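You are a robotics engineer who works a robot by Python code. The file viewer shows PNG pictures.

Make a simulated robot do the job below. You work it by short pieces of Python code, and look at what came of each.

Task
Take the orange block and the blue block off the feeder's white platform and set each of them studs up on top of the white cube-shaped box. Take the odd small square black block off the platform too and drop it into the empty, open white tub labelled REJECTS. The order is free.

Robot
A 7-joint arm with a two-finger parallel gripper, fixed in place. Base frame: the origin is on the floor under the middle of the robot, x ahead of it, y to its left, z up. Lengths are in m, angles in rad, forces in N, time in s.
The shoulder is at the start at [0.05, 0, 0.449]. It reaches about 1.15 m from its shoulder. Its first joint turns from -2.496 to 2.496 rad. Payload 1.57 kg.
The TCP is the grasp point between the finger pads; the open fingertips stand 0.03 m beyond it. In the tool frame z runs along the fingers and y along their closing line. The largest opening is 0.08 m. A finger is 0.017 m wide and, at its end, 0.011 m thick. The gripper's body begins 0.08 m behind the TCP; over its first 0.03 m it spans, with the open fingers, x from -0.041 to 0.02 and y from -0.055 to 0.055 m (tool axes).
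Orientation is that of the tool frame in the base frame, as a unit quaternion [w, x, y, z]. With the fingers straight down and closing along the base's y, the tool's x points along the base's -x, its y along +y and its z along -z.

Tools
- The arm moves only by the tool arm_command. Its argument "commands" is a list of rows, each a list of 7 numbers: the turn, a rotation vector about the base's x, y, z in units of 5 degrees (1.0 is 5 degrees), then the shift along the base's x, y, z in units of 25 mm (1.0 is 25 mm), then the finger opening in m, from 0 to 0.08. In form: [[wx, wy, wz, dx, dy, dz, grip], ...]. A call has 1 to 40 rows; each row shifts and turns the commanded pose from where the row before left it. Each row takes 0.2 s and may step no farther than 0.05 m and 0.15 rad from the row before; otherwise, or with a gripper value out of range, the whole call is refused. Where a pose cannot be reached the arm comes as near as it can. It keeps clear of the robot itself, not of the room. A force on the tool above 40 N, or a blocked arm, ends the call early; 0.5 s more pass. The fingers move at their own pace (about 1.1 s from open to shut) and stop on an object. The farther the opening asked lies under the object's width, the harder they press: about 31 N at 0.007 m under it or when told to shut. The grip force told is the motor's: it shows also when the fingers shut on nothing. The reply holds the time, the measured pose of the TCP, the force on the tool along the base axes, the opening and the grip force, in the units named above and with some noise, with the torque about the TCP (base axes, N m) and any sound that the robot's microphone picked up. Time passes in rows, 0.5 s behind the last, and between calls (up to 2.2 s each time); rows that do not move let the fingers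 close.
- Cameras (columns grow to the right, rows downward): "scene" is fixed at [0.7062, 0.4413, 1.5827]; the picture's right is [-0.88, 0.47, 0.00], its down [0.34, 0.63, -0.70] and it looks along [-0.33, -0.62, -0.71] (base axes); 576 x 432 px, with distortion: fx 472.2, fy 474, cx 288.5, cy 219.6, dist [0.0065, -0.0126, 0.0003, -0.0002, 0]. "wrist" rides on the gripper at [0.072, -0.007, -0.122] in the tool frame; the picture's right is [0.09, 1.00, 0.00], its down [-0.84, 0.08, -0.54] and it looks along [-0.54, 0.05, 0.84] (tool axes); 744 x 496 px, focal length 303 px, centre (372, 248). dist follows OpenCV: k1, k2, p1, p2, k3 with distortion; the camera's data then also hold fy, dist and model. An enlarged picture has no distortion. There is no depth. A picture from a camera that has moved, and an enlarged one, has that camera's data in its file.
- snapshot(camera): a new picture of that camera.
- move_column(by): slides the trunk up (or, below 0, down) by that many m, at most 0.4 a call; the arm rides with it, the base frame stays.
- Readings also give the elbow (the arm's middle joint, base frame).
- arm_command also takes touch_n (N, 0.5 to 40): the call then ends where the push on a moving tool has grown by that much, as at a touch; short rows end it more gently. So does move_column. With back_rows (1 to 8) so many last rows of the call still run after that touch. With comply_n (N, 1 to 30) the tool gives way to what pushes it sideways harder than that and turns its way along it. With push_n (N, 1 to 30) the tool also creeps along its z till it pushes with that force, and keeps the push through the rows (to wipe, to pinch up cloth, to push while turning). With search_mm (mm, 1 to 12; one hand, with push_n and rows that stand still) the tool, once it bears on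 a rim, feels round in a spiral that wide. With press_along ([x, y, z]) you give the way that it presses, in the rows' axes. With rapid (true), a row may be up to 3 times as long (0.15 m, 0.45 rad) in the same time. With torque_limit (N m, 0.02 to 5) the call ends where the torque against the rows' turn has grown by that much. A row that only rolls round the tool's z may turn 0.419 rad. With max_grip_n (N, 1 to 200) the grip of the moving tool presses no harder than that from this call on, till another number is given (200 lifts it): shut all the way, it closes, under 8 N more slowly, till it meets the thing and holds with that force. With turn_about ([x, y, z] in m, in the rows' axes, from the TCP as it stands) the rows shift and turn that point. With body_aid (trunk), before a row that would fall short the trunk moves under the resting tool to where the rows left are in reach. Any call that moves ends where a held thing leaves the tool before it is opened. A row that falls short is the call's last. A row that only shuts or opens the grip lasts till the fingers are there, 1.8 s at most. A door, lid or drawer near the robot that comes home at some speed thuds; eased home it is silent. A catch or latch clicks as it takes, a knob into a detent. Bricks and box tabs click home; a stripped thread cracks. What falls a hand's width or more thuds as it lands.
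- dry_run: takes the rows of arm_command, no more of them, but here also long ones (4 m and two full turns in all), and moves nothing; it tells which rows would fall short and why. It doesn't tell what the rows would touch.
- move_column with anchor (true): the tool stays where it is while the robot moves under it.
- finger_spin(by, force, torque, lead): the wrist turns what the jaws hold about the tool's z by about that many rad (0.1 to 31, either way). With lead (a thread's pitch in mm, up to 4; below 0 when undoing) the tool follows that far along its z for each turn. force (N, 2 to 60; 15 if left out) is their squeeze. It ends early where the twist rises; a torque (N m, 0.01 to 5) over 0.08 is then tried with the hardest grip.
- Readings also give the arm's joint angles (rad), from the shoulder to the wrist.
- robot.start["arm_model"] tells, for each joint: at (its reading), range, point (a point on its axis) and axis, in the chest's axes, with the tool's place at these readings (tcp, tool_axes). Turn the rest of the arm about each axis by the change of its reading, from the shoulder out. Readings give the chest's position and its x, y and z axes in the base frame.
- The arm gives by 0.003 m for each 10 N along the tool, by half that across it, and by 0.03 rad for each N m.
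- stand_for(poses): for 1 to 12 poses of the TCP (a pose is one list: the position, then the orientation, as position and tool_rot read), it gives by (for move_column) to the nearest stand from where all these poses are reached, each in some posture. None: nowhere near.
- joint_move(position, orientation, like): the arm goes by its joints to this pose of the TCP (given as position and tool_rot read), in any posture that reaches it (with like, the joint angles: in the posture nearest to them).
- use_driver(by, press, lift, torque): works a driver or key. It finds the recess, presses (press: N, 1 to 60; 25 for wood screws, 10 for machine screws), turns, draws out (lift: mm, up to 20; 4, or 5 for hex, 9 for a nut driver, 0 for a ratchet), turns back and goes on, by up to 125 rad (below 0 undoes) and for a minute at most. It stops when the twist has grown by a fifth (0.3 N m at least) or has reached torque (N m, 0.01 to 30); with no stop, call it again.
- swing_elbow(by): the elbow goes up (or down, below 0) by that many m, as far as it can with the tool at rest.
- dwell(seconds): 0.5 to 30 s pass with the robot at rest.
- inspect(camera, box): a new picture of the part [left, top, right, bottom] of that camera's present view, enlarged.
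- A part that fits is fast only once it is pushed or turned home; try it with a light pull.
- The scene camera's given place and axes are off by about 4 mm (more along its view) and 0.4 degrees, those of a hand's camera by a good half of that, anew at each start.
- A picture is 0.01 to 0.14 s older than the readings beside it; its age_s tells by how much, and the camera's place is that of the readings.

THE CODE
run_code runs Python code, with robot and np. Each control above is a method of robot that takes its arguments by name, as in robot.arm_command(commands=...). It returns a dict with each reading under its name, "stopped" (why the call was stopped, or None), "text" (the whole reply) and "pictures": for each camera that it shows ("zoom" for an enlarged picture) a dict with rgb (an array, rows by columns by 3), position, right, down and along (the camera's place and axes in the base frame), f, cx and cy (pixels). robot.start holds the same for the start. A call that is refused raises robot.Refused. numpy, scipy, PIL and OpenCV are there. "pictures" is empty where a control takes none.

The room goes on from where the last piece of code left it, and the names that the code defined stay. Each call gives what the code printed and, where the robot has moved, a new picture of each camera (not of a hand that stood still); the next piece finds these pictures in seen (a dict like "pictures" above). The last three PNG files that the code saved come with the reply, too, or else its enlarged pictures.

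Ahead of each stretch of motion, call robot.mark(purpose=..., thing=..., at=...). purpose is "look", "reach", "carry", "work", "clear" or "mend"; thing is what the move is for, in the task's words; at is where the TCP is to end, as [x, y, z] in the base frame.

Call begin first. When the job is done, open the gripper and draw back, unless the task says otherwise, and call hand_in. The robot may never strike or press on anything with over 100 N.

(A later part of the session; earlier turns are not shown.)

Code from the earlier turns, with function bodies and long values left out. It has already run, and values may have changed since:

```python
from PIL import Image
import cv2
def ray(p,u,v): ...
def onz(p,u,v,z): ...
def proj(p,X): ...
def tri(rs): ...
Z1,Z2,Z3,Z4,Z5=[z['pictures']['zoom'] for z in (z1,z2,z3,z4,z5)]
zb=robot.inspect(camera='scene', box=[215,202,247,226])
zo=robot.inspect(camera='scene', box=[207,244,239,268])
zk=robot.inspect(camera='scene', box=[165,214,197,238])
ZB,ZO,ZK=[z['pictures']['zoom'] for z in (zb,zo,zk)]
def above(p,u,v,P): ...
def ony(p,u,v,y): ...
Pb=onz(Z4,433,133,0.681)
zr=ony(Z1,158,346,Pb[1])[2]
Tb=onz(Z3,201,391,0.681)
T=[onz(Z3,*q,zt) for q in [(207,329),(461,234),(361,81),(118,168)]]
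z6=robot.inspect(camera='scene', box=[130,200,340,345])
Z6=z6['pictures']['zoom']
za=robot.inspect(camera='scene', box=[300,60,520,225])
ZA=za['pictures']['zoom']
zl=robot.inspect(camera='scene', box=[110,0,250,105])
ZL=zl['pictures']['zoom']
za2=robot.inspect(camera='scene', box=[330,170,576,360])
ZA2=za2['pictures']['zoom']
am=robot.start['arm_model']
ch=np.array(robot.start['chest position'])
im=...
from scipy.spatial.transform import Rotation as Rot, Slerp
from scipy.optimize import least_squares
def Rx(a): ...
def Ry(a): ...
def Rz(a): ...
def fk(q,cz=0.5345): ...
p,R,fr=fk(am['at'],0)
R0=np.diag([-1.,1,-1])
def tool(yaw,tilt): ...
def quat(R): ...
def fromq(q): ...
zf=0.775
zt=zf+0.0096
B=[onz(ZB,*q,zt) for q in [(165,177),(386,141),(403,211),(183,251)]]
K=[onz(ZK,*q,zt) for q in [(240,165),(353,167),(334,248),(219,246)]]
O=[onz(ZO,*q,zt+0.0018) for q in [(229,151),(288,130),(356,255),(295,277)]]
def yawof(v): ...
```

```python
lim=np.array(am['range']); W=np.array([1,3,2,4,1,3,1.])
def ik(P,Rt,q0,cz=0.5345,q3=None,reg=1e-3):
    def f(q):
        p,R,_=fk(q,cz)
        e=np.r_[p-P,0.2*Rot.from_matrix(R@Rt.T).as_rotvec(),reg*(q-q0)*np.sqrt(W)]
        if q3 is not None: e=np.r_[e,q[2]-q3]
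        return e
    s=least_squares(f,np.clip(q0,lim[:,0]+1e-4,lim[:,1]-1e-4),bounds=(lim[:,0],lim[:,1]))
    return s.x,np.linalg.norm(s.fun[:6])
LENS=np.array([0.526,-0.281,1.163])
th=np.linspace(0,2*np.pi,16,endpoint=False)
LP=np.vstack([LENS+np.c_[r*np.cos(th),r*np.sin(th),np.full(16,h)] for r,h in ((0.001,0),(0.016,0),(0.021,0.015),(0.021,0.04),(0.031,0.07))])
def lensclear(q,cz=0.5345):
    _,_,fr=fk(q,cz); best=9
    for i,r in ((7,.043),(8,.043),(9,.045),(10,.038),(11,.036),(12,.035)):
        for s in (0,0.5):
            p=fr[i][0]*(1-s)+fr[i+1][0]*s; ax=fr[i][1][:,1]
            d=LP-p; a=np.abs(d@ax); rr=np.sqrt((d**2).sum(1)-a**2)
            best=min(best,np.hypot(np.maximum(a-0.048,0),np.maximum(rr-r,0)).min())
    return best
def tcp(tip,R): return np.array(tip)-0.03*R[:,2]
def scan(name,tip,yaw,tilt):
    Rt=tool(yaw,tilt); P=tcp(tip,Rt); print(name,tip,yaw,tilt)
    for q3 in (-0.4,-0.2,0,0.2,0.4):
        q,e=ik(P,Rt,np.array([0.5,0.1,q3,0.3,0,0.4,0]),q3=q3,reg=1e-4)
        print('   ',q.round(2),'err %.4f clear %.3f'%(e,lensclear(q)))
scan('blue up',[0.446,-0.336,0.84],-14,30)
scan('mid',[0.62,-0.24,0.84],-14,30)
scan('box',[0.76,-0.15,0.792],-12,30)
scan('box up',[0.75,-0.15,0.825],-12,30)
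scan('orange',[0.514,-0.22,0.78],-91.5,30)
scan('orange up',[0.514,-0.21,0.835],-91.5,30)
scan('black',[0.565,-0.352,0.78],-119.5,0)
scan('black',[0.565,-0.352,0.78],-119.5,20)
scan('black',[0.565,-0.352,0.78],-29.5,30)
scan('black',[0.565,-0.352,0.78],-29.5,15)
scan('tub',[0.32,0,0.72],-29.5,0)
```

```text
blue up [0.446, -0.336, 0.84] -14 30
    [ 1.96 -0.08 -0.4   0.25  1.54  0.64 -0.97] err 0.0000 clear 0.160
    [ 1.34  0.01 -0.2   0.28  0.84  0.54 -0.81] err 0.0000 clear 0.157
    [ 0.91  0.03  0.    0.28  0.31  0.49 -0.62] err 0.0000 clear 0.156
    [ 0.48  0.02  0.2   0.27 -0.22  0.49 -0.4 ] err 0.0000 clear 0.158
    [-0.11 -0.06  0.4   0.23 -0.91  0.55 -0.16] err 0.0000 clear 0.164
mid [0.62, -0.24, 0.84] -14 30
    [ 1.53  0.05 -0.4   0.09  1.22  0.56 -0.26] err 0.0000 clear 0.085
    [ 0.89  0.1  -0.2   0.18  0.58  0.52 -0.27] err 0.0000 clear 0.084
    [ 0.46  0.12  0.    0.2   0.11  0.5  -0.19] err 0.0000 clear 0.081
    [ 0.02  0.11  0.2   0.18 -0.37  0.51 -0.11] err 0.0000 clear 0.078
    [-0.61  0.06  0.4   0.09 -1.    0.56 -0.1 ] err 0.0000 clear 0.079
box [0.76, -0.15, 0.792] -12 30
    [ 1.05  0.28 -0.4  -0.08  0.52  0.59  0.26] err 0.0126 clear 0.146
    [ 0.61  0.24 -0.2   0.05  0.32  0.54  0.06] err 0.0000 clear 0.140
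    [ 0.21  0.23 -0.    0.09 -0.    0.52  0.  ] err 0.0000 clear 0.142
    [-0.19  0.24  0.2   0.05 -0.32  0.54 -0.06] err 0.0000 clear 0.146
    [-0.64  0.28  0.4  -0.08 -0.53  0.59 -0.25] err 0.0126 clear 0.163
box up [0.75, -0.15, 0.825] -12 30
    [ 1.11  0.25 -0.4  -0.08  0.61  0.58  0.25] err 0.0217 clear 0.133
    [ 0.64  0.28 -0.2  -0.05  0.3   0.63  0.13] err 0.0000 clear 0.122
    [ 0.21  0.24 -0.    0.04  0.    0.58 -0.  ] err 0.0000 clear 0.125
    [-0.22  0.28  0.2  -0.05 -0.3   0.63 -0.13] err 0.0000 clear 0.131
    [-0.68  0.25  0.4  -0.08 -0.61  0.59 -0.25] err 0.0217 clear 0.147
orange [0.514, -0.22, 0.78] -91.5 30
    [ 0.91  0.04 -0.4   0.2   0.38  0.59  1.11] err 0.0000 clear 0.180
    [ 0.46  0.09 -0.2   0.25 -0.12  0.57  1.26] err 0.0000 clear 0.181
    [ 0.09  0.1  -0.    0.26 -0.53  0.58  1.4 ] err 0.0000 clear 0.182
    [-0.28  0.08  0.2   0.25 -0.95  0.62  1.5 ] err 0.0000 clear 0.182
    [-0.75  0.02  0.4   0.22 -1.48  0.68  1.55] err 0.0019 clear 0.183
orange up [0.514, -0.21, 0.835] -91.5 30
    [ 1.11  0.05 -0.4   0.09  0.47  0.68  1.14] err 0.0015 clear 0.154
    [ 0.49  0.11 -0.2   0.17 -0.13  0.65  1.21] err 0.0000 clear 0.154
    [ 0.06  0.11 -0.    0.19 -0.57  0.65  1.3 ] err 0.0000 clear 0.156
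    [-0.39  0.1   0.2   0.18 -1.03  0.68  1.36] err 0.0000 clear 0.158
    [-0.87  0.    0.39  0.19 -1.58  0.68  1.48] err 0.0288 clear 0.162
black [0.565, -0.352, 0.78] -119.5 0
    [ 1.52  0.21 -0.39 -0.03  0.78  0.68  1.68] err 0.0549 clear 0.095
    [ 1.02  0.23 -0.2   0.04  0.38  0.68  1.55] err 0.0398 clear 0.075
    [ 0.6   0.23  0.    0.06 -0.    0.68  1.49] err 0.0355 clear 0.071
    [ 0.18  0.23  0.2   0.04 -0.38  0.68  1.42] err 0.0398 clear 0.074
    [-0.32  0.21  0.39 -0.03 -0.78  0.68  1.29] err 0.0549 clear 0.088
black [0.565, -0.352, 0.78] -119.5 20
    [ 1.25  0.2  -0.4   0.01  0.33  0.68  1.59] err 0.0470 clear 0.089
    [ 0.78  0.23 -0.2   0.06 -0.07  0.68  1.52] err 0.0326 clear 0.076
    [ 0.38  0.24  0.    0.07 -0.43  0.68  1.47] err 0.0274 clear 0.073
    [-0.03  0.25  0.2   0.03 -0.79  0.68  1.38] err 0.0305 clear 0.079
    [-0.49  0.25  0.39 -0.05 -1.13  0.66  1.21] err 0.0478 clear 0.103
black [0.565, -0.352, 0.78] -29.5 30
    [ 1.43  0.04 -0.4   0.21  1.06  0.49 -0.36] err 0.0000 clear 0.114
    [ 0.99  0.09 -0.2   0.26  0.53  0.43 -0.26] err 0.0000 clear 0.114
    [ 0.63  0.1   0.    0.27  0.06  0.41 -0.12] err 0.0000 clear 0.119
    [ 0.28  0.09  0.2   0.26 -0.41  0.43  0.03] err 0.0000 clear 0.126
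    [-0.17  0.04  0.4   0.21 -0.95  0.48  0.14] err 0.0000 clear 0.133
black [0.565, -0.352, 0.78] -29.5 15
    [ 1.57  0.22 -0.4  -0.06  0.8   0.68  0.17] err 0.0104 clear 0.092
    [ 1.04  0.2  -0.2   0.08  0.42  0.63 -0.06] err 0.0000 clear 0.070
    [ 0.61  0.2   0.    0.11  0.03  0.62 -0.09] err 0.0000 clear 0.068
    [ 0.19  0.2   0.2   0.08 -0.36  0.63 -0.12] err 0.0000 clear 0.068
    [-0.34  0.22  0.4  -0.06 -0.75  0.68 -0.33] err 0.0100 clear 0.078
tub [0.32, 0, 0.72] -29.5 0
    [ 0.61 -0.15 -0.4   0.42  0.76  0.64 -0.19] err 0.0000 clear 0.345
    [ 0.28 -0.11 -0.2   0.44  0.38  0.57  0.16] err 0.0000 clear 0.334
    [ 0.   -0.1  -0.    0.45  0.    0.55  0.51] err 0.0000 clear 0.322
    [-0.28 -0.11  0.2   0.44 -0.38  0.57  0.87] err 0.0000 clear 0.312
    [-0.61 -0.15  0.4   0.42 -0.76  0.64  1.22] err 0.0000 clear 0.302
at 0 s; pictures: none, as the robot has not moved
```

```python
TP=np.vstack([np.linspace(T[i-1],T[i],15) for i in range(4)]+[np.c_[np.full(40,0.244),np.linspace(-0.3,0.3,40),np.full(40,0.681)]])
def tubclear(q,cz=0.5345):
    _,_,fr=fk(q,cz); best=9
    for i,r in ((1,.05),(2,.048),(3,.047),(4,.046),(5,.045),(6,.044)):
        for s in (0,0.5):
            p=fr[i][0]*(1-s)+fr[i+1][0]*s; ax=fr[i][1][:,0 if i in(3,4) else 1]
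            d=TP-p; a=np.abs(d@ax); rr=np.sqrt((d**2).sum(1)-a**2)
            best=min(best,np.hypot(np.maximum(a-0.058,0),np.maximum(rr-r,0)).min())
    return best
for cz in (0.5345,0.5745):
  for tip,tl in (([0.765,-0.12,0.792],30),([0.76,-0.12,0.82],30)):
    Rt=tool(-10,tl); P=tcp(tip,Rt)
    for q3 in (0,0.15,0.3):
        q,e=ik(P,Rt,np.array([0.2,0.1,q3,0.3,0,0.4,0]),cz,q3=q3,reg=1e-4)
        print(cz,tip,q.round(2),'err %.4f tub %.3f'%(e,tubclear(q,cz)))
from scipy.interpolate import PchipInterpolator
def plan(way,vmax=0.03,wmax=0.11,nmin=3):
    """way: list of (tip xyz, R, grip); first is the present pose. Smooth, eased rows."""
    tips=np.array([w[0] for w in way],float); Rs=[w[1] for w in way]; g=np.array([w[2] for w in way],float)
    rv=np.array([Rot.from_matrix(R@Rs[0].T).as_rotvec() for R in Rs])
    d=[max(np.linalg.norm(tips[i+1]-tips[i])/vmax,np.linalg.norm(Rot.from_matrix(Rs[i+1]@Rs[i].T).as_rotvec())/wmax,1e-3) for i in range(len(way)-1)]
    s=np.r_[0,np.cumsum(d)]
    n=max(nmin,int(np.ceil(s[-1]+2)))
    v=np.minimum(np.minimum(np.arange(1,n+1),np.arange(n,0,-1))/3,1); u=np.r_[0,np.cumsum(v)]/v.sum()*s[-1]
    tp=PchipInterpolator(s,tips)(u); rr=PchipInterpolator(s,rv)(u); gg=np.interp(u,s,g)
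    RR=[Rot.from_rotvec(r).as_matrix()@Rs[0] for r in rr]; PP=[tcp(t,R) for t,R in zip(tp,RR)]
    rows=[[*map(float,Rot.from_matrix(RR[i+1]@RR[i].T).as_rotvec()/np.radians(5)),*map(float,(PP[i+1]-PP[i])/0.025),float(gg[i+1])] for i in range(n)]
    return rows,PP,RR
def sim(PP,RR,q,cz,every=2):
    q=np.array(q)
    for i,(P,R) in enumerate(zip(PP,RR)):
        q,e=ik(P,R,q,cz)
        if i%every==0 or i==len(PP)-1: print(i,(P+0.03*R[:,2]).round(3),q.round(2),'e %.4f lens %.3f tub %.3f'%(e,lensclear(q,cz),tubclear(q,cz)))
    return q
def tipof(r):
    R=fromq(r['tool_rot']); return np.array(r['position'])+0.03*R[:,2],R
t0,Rr=tipof(robot.start)
rows,PP,RR=plan([(t0+[0,0,0.038],Rr,0.08),([0.29,-0.331,0.825],tool(-7,17),0.05),([0.437,-0.333,0.83],tool(-14,30),0.032)])
sim(PP,RR,robot.start['joint angles'],0.5725)
print(robot.dry_run(commands=rows)['text'])
```

```text
0.5345 [0.765, -0.12, 0.792] [ 0.16  0.23 -0.    0.09 -0.01  0.52  0.01] err 0.0000 tub 0.027
0.5345 [0.765, -0.12, 0.792] [-0.13  0.23  0.15  0.07 -0.25  0.53 -0.03] err 0.0000 tub 0.021
0.5345 [0.765, -0.12, 0.792] [-0.46  0.29  0.3  -0.06 -0.41  0.61 -0.18] err 0.0000 tub 0.000
0.5345 [0.76, -0.12, 0.82] [ 0.17  0.25 -0.    0.04 -0.    0.57  0.01] err 0.0000 tub 0.015
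0.5345 [0.76, -0.12, 0.82] [-0.15  0.26  0.15  0.   -0.24  0.59 -0.06] err 0.0000 tub 0.004
0.5345 [0.76, -0.12, 0.82] [-0.48  0.29  0.3  -0.08 -0.42  0.63 -0.2 ] err 0.0086 tub 0.000
0.5745 [0.765, -0.12, 0.792] [ 0.16  0.21 -0.    0.16 -0.01  0.45  0.01] err 0.0000 tub 0.064
0.5745 [0.765, -0.12, 0.792] [-0.11  0.21  0.15  0.14 -0.27  0.46  0.02] err 0.0000 tub 0.061
0.5745 [0.765, -0.12, 0.792] [-0.41  0.21  0.3   0.09 -0.51  0.49 -0.03] err 0.0000 tub 0.059
0.5745 [0.76, -0.12, 0.82] [ 0.17  0.21 -0.    0.13 -0.    0.49  0.01] err 0.0000 tub 0.061
0.5745 [0.76, -0.12, 0.82] [-0.12  0.21  0.15  0.11 -0.26  0.5  -0.01] err 0.0000 tub 0.057
0.5745 [0.76, -0.12, 0.82] [-0.45  0.23  0.3   0.04 -0.5   0.54 -0.08] err 0.0000 tub 0.050
0 [ 0.142 -0.333  0.746] [ 0.9  -0.05  0.28  0.39 -0.56  0.58 -0.9 ] e 0.0000 lens 0.348 tub 0.122
2 [ 0.165 -0.332  0.765] [ 0.86 -0.05  0.27  0.37 -0.51  0.58 -0.87] e 0.0000 lens 0.333 tub 0.122
4 [ 0.215 -0.331  0.8  ] [ 0.78 -0.04  0.25  0.34 -0.41  0.59 -0.8 ] e 0.0000 lens 0.299 tub 0.122
6 [ 0.267 -0.331  0.821] [ 0.72 -0.03  0.24  0.32 -0.33  0.57 -0.71] e 0.0000 lens 0.266 tub 0.121
8 [ 0.321 -0.331  0.827] [ 0.68 -0.02  0.23  0.33 -0.26  0.53 -0.62] e 0.0000 lens 0.235 tub 0.121
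10 [ 0.378 -0.332  0.829] [ 0.64 -0.01  0.21  0.33 -0.21  0.48 -0.53] e 0.0000 lens 0.203 tub 0.121
12 [ 0.427 -0.333  0.83 ] [ 0.61 -0.    0.19  0.34 -0.17  0.44 -0.46] e 0.0000 lens 0.175 tub 0.120
13 [ 0.437 -0.333  0.83 ] [ 0.6   0.    0.19  0.34 -0.16  0.43 -0.44] e 0.0000 lens 0.170 tub 0.120
every row is in reach
at 0 s; pictures: scene, wrist
```

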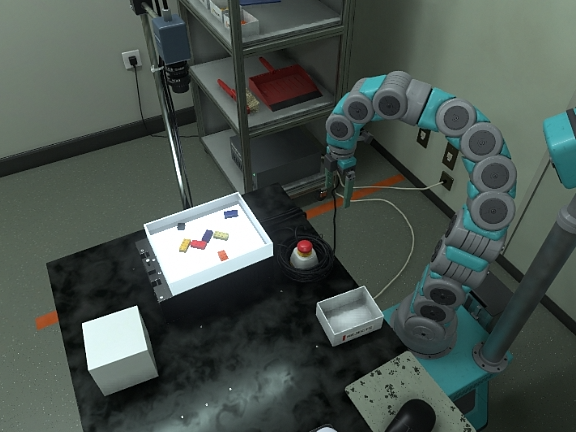

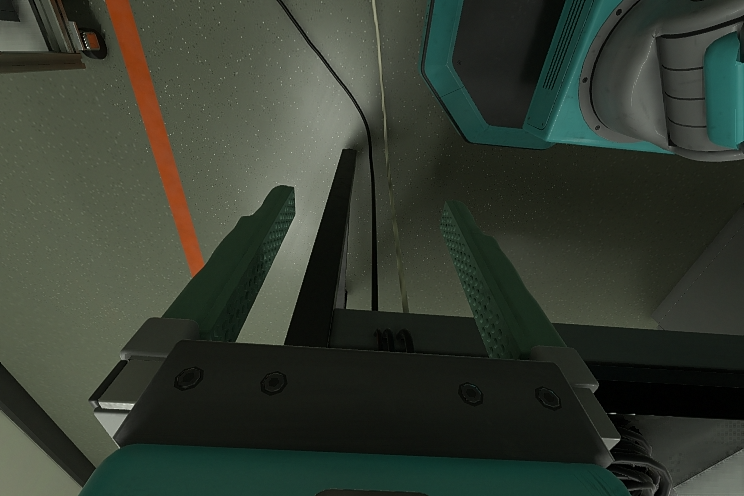

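```python
WF0=robot.inspect(camera='wrist', box=[230,160,510,347])['pictures']['zoom']
def show(r):
    t,R=tipof(r); print(r['text']); print('tip',t,'z',R[:,2],'y',R[:,1])
    print('lens %.3f tub %.3f'%(lensclear(r['joint angles'],r['chest position'][2]),tubclear(r['joint angles'],r['chest position'][2])))
Rb=tool(-14,30); tipb=np.array([0.437,-0.333,0.83])
robot.mark(purpose='reach',thing='blue block',at=tcp(tipb,Rb).tolist())
r=robot.move_column(by=0.038); show(r)
t0,Rr=tipof(r)
rows,PP,RR=plan([(t0,Rr,0.08),([0.29,-0.331,0.825],tool(-7,17),0.05),(tipb,Rb,0.030)])
for row in rows[-4:]: row[6]=0.030
r=robot.arm_command(commands=rows); show(r); r1=r
cur=(tipb,Rb,0.030)
```

```text
t: 0.9
position: [0.1421, -0.3344, 0.774]
tool_rot: [0.001, 0.0, 1.0, 0.001]
force: [-0.2, -0.3, 0.1]
ft_torque: [0.01, 0.0, 0.03]
finger_gap: 0.0801
grasp_force: 0.0
joint angles: [0.902, -0.052, 0.281, 0.394, -0.562, 0.574, -0.899]
elbow: [-0.0056, -0.1475, 1.0597]
trunk travel left (down, up): [-0.207, 0.003]
chest position: [-0.0006, 0.0001, 0.5728]
chest axes: [[1.0, 0.0, 0.0007], [0.0, 1.0, 0.0003], [-0.0007, -0.0003, 1.0]]
tip [ 0.1422 -0.3343  0.744 ] z [ 0.002  0.002 -1.   ] y [-0.     1.     0.002]
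lens 0.347 tub 0.122
t: 4.6
position: [0.4062, -0.3277, 0.8567]
tool_rot: [0.238, 0.11, 0.965, -0.028]
force: [-4.1, -1.5, 3.4]
ft_torque: [0.0, -0.02, 0.04]
finger_gap: 0.0292
grasp_force: 0.0
joint angles: [0.607, 0.002, 0.183, 0.333, -0.164, 0.452, -0.468]
elbow: [0.0977, -0.1534, 1.0779]
joints allow a turn about the tool's z of: [4.014, -2.967]
trunk travel left (down, up): [-0.207, 0.003]
chest position: [-0.0006, -0.0007, 0.5722]
chest axes: [[1.0, 0.0003, 0.0009], [-0.0003, 1.0, 0.0004], [-0.0009, -0.0004, 1.0]]
stops so far: 1, the hardest at 44 N
stopped in row 13: the force on the tool passed its limit at 44 N (the readings are from after the stop); the commanded pose is now the measured one
tip [ 0.4198 -0.3309  0.8301] z [ 0.4528 -0.1063 -0.8852] y [ 0.2255  0.9743 -0.0017]
lens 0.173 tub 0.119
at 5 s; hardest force stop 44 N; pictures: scene, wrist, 036_zoom.png
```

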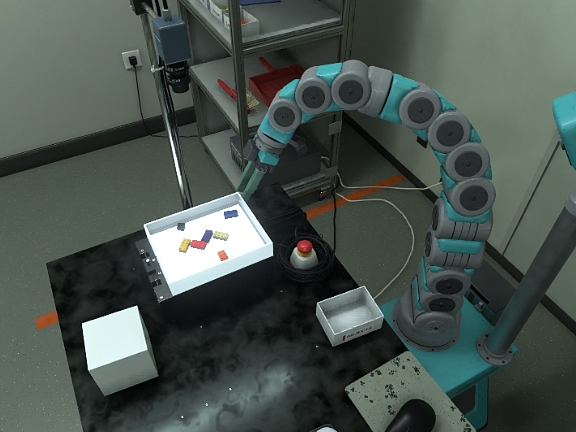

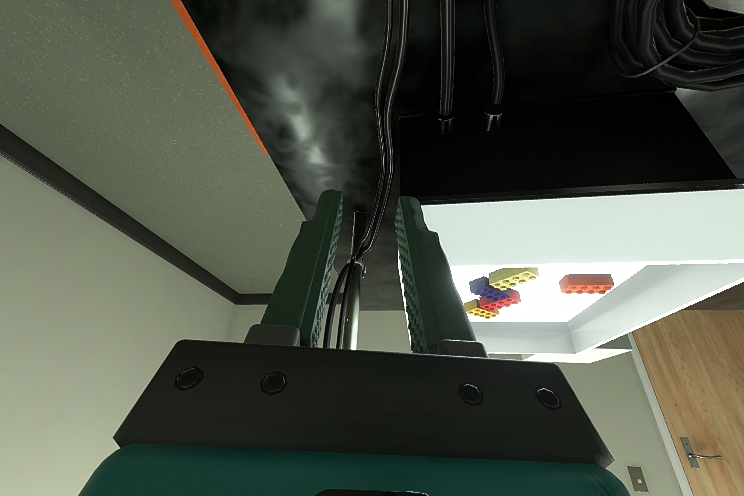

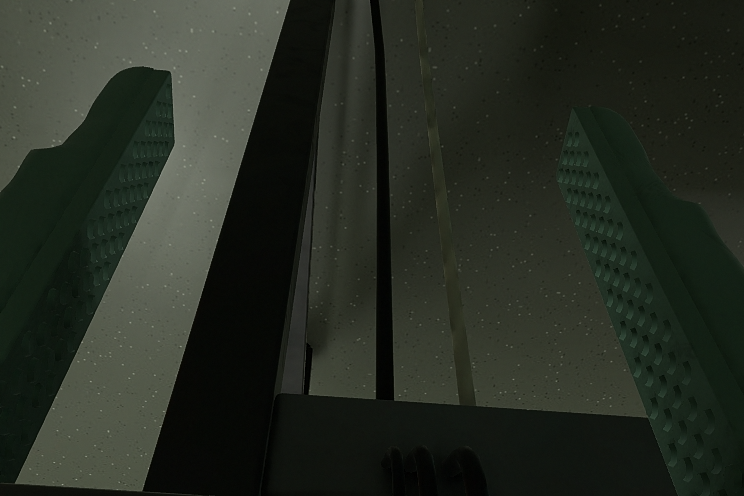

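```python
w1=seen['wrist']; s1=seen['scene']
print({k:v for k,v in w1.items() if k!='rgb'})
W1=robot.inspect(camera='wrist', box=[440,230,640,363])['pictures']['zoom']
S1=robot.inspect(camera='scene', box=[130,180,290,310])['pictures']['zoom']
S2=robot.inspect(camera='scene', box=[205,160,285,220])['pictures']['zoom']
print('orange',tri([ray(w1,586,287),ray(ZO,292,203)]))
print('far-left rim corner',tri([ray(w1,576,352),ray(Z1,158,346)]))
def save(nm,Z,s=2,g=1.0):
    im=(255*(Z['rgb']/255.)**g).astype('uint8'); Image.fromarray(cv2.resize(im,None,fx=s,fy=s,interpolation=cv2.INTER_CUBIC)).save(nm)
save('w.png',W1); save('s1.png',S1); save('s2.png',S2)
```

```text
{'position': array([ 0.2865, -0.3073,  0.9323]), 'right': array([ 0.1459,  0.9883, -0.0439]), 'down': array([ 0.4942, -0.0343,  0.8687]), 'along': array([ 0.857 , -0.1484, -0.4934]), 'f': 303.0, 'cx': 372.0, 'cy': 248.0, 'age_s': 0.111}
orange (array([ 0.5259, -0.1793,  0.8355]), [np.float64(0.00048309073613722673), np.float64(0.00048309073613717106)])
far-left rim corner (array([ 0.6459, -0.1438,  0.8591]), [np.float64(0.002255458518009235), np.float64(0.0022554585180091886)])
at 5 s; pictures: w.png, s1.png, s2.png
```

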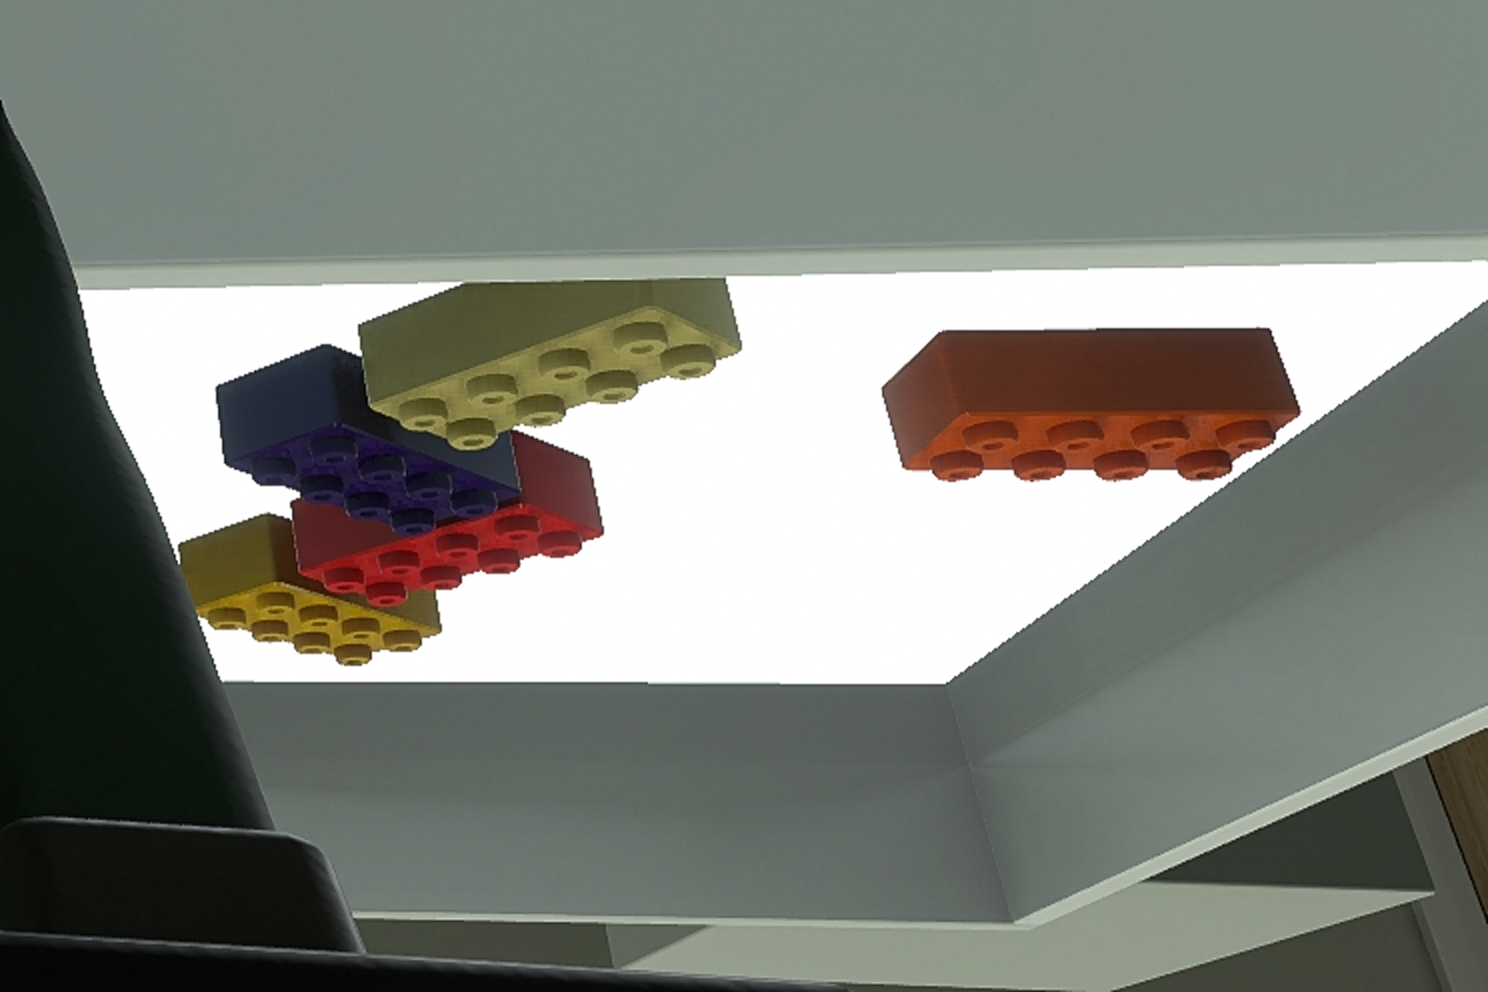

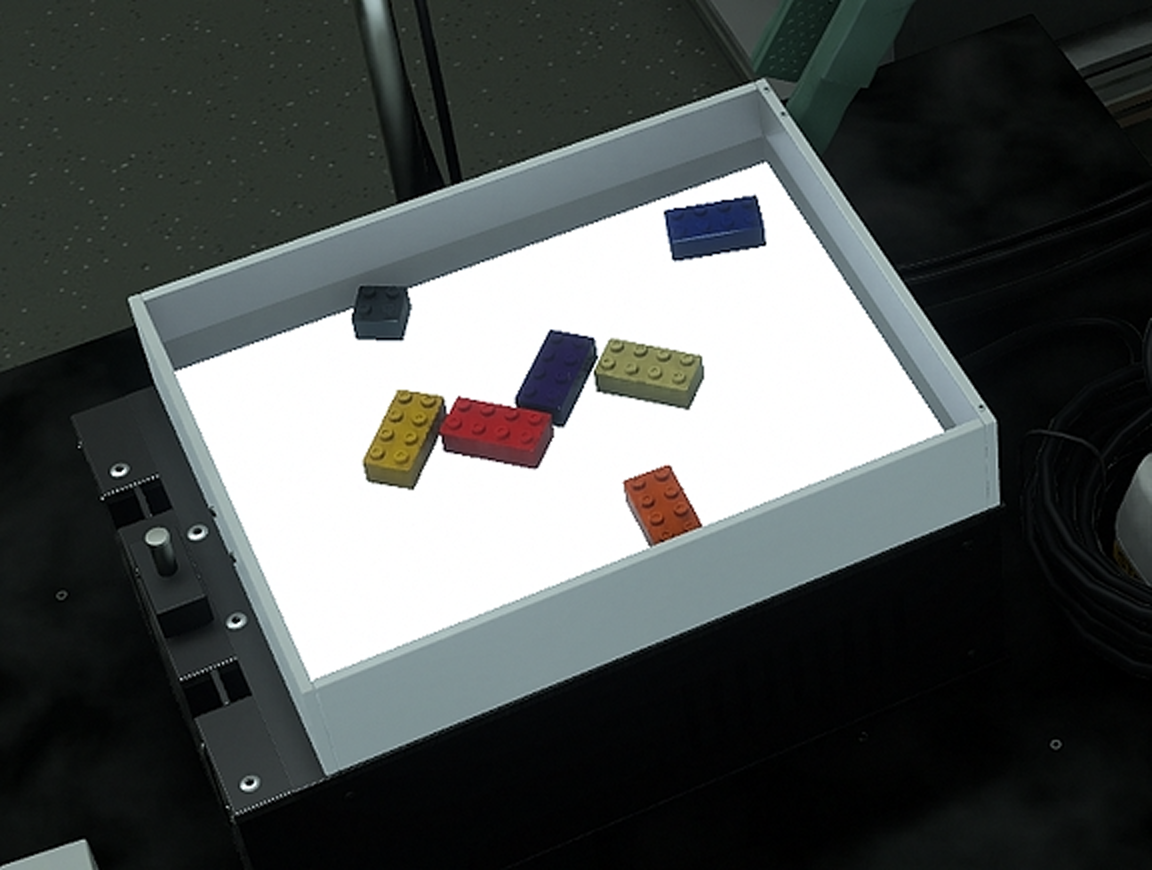

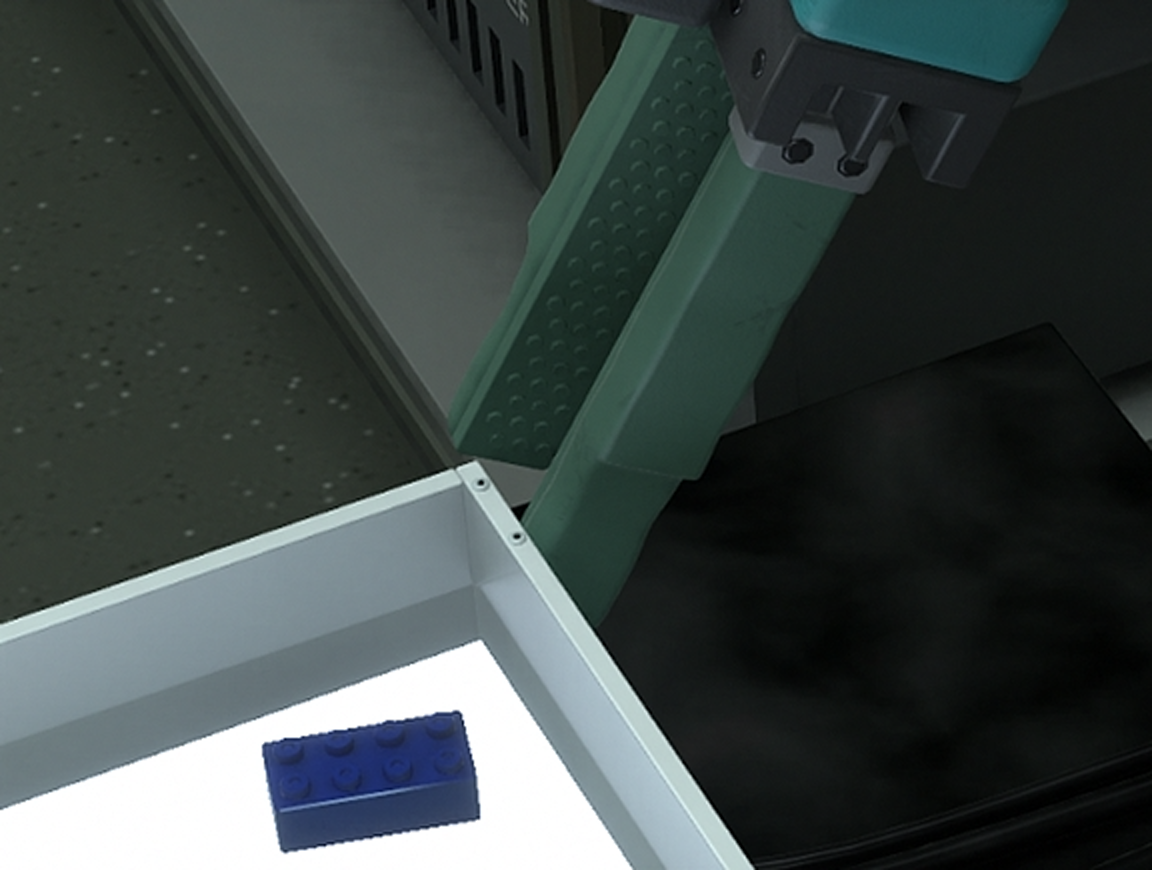

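```python
S3=robot.inspect(camera='scene', box=[165,200,255,268])['pictures']['zoom']
W2=robot.inspect(camera='wrist', box=[380,80,744,380])['pictures']['zoom']
W3=robot.inspect(camera='wrist', box=[290,180,470,360])['pictures']['zoom']
save('s3.png',S3,2,0.7); save('w2.png',W2,2,0.6); save('w3.png',W3,2,0.6)
```

```text
at 5 s; pictures: s3.png, w2.png, w3.png
```

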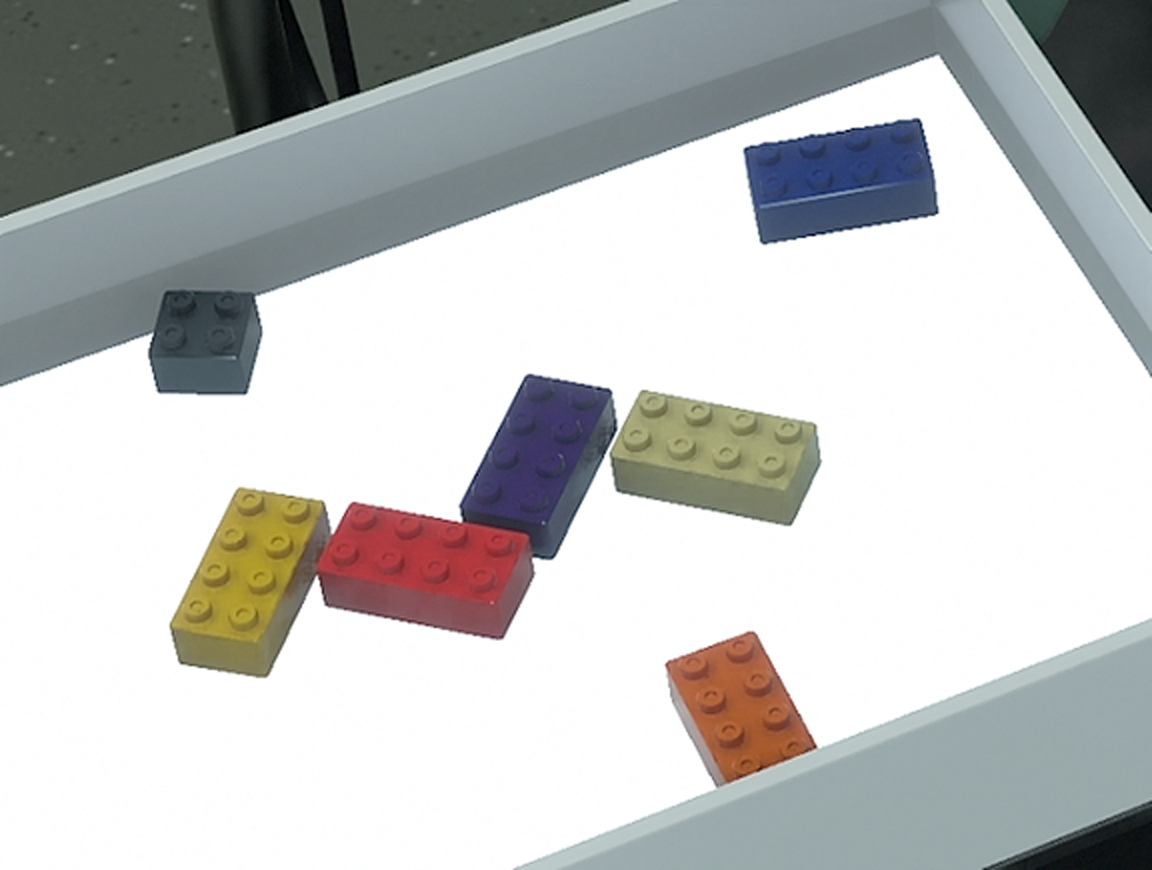

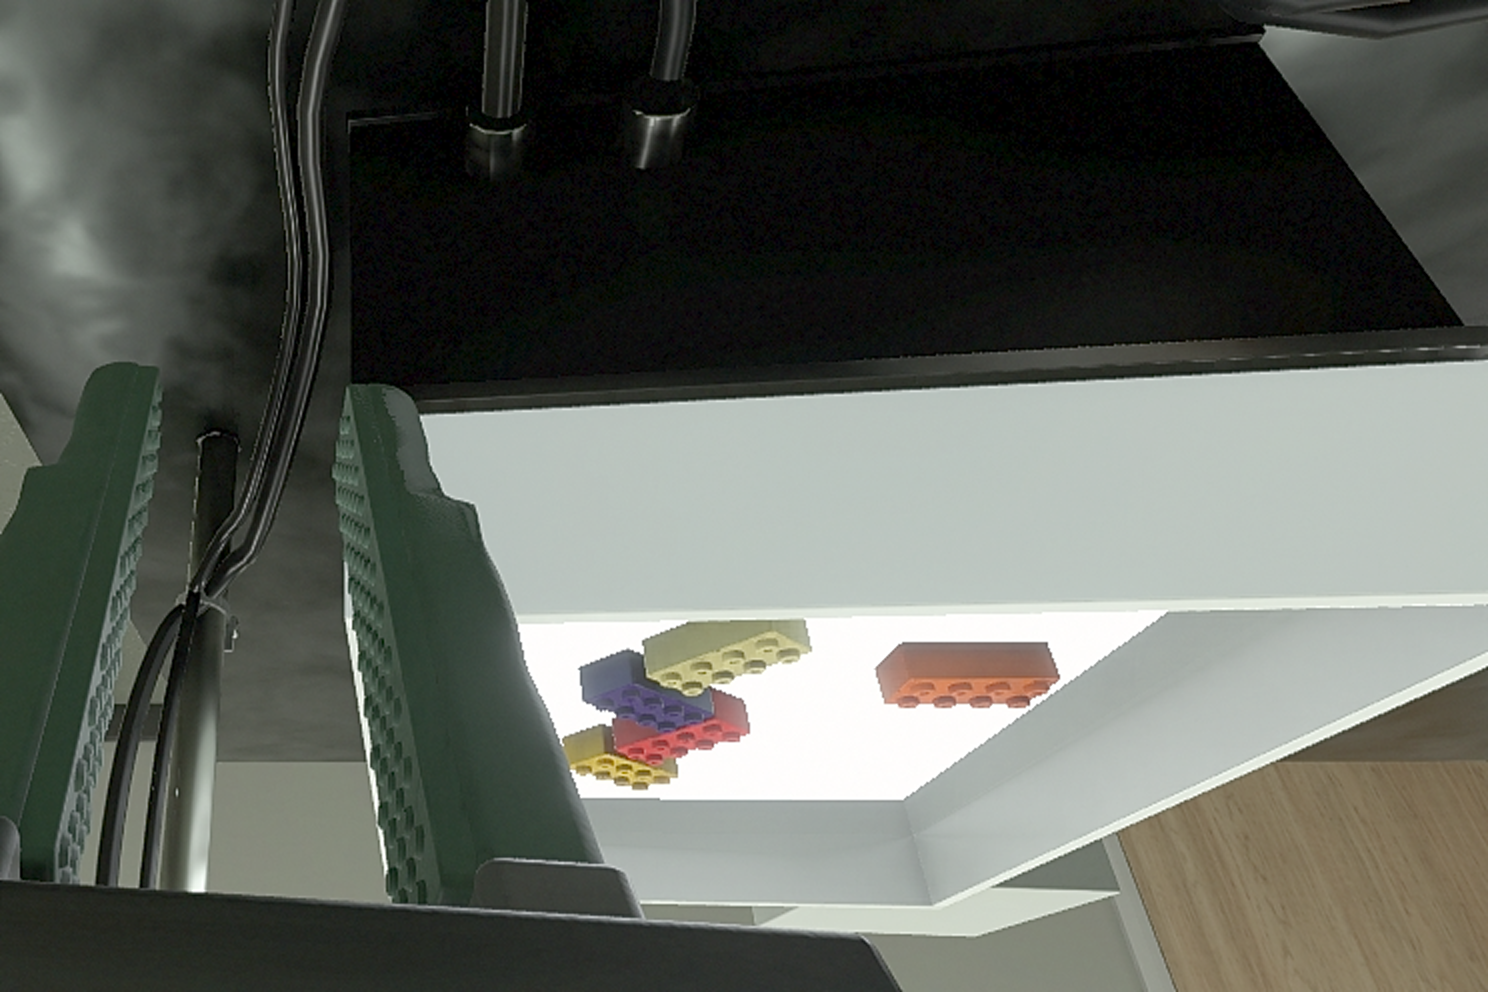

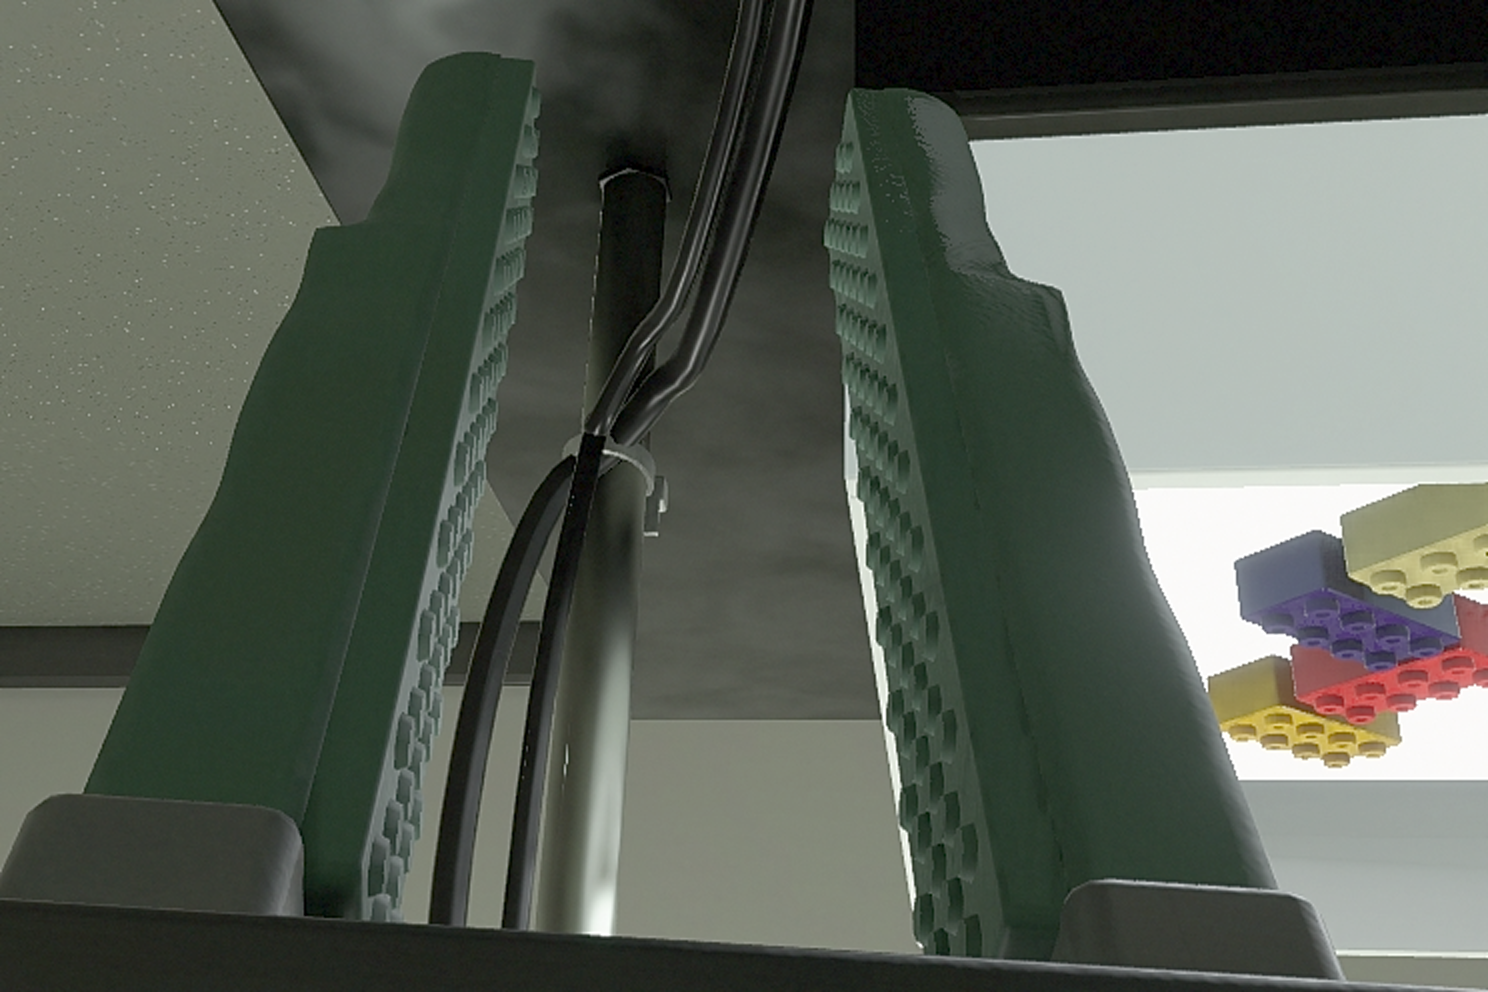

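```python
def h(u,v,s=2): return ((u+0.5)/s-0.5,(v+0.5)/s-0.5)
pairs={'o1':(W1,(991,444),S3,(739,648)),'o4':(W1,(1250,443),S3,(793,748)),'o5':(W1,(958,474),S3,(692,665)),'o8':(W1,(1206,474),S3,(745,765)),
't1':(W1,(423,420),S3,(652,402)),'t4':(W1,(643,345),S3,(787,428)),'t5':(W1,(473,441),S3,(636,436)),'t8':(W1,(691,369),S3,(770,462)),
'r1':(W1,(345,586),S3,(361,517)),'r8':(W1,(561,551),S3,(481,577)),'y1':(W1,(227,624),S3,(249,502)),'y2':(W1,(276,609),S3,(296,508)),'y7':(W1,(353,660),S3,(197,609)),'y8':(W1,(402,646),S3,(243,615)),
'rim_in':(W1,(1014,922),S1,(313,682)),'box':(W2,(1118,891),Z4,(712,472)),'box2':(W2,(976,936),Z4,(244,636)),'feedbase':(W2,(1264,32),S1,(1009,660))}
X={}
for k,(a,pa,b,pb) in pairs.items():
    X[k],e=tri([ray(a,*h(*pa)),ray(b,*h(*pb))]); print(k,X[k],round(e[0],4))
for a,b in (('o1','o4'),('o5','o8'),('t1','t4'),('t5','t8'),('y1','y7'),('y2','y8')): print(a,b,np.linalg.norm(X[a]-X[b]))
# finger tips: predicted vs seen
P=np.array(r1['position']); R=fromq(r1['tool_rot']); g=r1['finger_gap']
for sy in (-1,1):
  for sx in (1,-1):
    F=P+R@[sx*0.0085,sy*g/2,0.03]; print(sy,sx,F,proj(W3,F)*2,proj(S2,F)*2)
print('tri tip',tri([ray(W3,*h(532,60)),ray(S2,*h(548,470))]))
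P=np.array(robot.start['position']); R=fromq(robot.start['tool_rot'])
for sy in (-1,1):
  for sx in (1,-1):
    F=P+R@[sx*0.0085,sy*0.04,0.03]; print(sy,sx,proj(WF0,F),proj(ZA,F)*2)
```

```text
o1 [ 0.5231 -0.1896  0.838 ] 0.0012
o4 [ 0.5236 -0.1655  0.8382] 0.0009
o5 [ 0.5312 -0.1897  0.8381] 0.0012
o8 [ 0.5318 -0.1658  0.8384] 0.001
t1 [ 0.5146 -0.2472  0.8379] 0.0011
t4 [ 0.4969 -0.2307  0.8379] 0.001
t5 [ 0.52   -0.2411  0.8381] 0.0012
t8 [ 0.5025 -0.2248  0.8381] 0.001
r1 [ 0.5669 -0.2459  0.8381] 0.0013
r8 [ 0.5543 -0.2239  0.8382] 0.0013
y1 [ 0.582 -0.258  0.838] 0.0013
y2 [ 0.5756 -0.2528  0.8381] 0.0013
y7 [ 0.5975 -0.2396  0.8381] 0.0014
y8 [ 0.5913 -0.2346  0.8381] 0.0013
rim_in [ 0.6455 -0.145   0.8614] 0.0014
box [ 0.7266 -0.042   0.8392] 0.0014
box2 [ 0.8245 -0.0504  0.8401] 0.0011
feedbase [ 0.4295 -0.1409  0.7411] 0.0007
o1 o4 0.02415589243612991
o5 o8 0.023949911656926316
t1 t4 0.024164941278384183
t5 t8 0.02389806331182576
y1 y7 0.0240356130922199
y2 y8 0.024072907385698897
-1 1 [ 0.4092 -0.3434  0.8262] [[565.1687  64.0788]] [[534.3414 475.8778]]
-1 -1 [ 0.4238 -0.3468  0.8341] [[557.3263 218.8174]] [[440.7397 456.4559]]
1 1 [ 0.4157 -0.315   0.8262] [[861.9332  89.5314]] [[569.7582 593.1112]]
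1 -1 [ 0.4304 -0.3184  0.8341] [[838.4697 241.6359]] [[474.7437 574.2419]]
tri tip (array([ 0.4067, -0.3454,  0.8264]), [np.float64(0.0011918310308555017), np.float64(0.001191831030855888)])
-1 1 [[187.2704  81.5214]] [[163.0397 664.9283]]
-1 -1 [[190.3585 156.5598]] [[135.7692 674.9756]]
1 1 [[577.9625 113.9287]] [[245.7281 756.0595]]
1 -1 [[560.5308 185.6227]] [[217.7597 766.9102]]
at 5 s; pictures: none, as the robot has not moved
```

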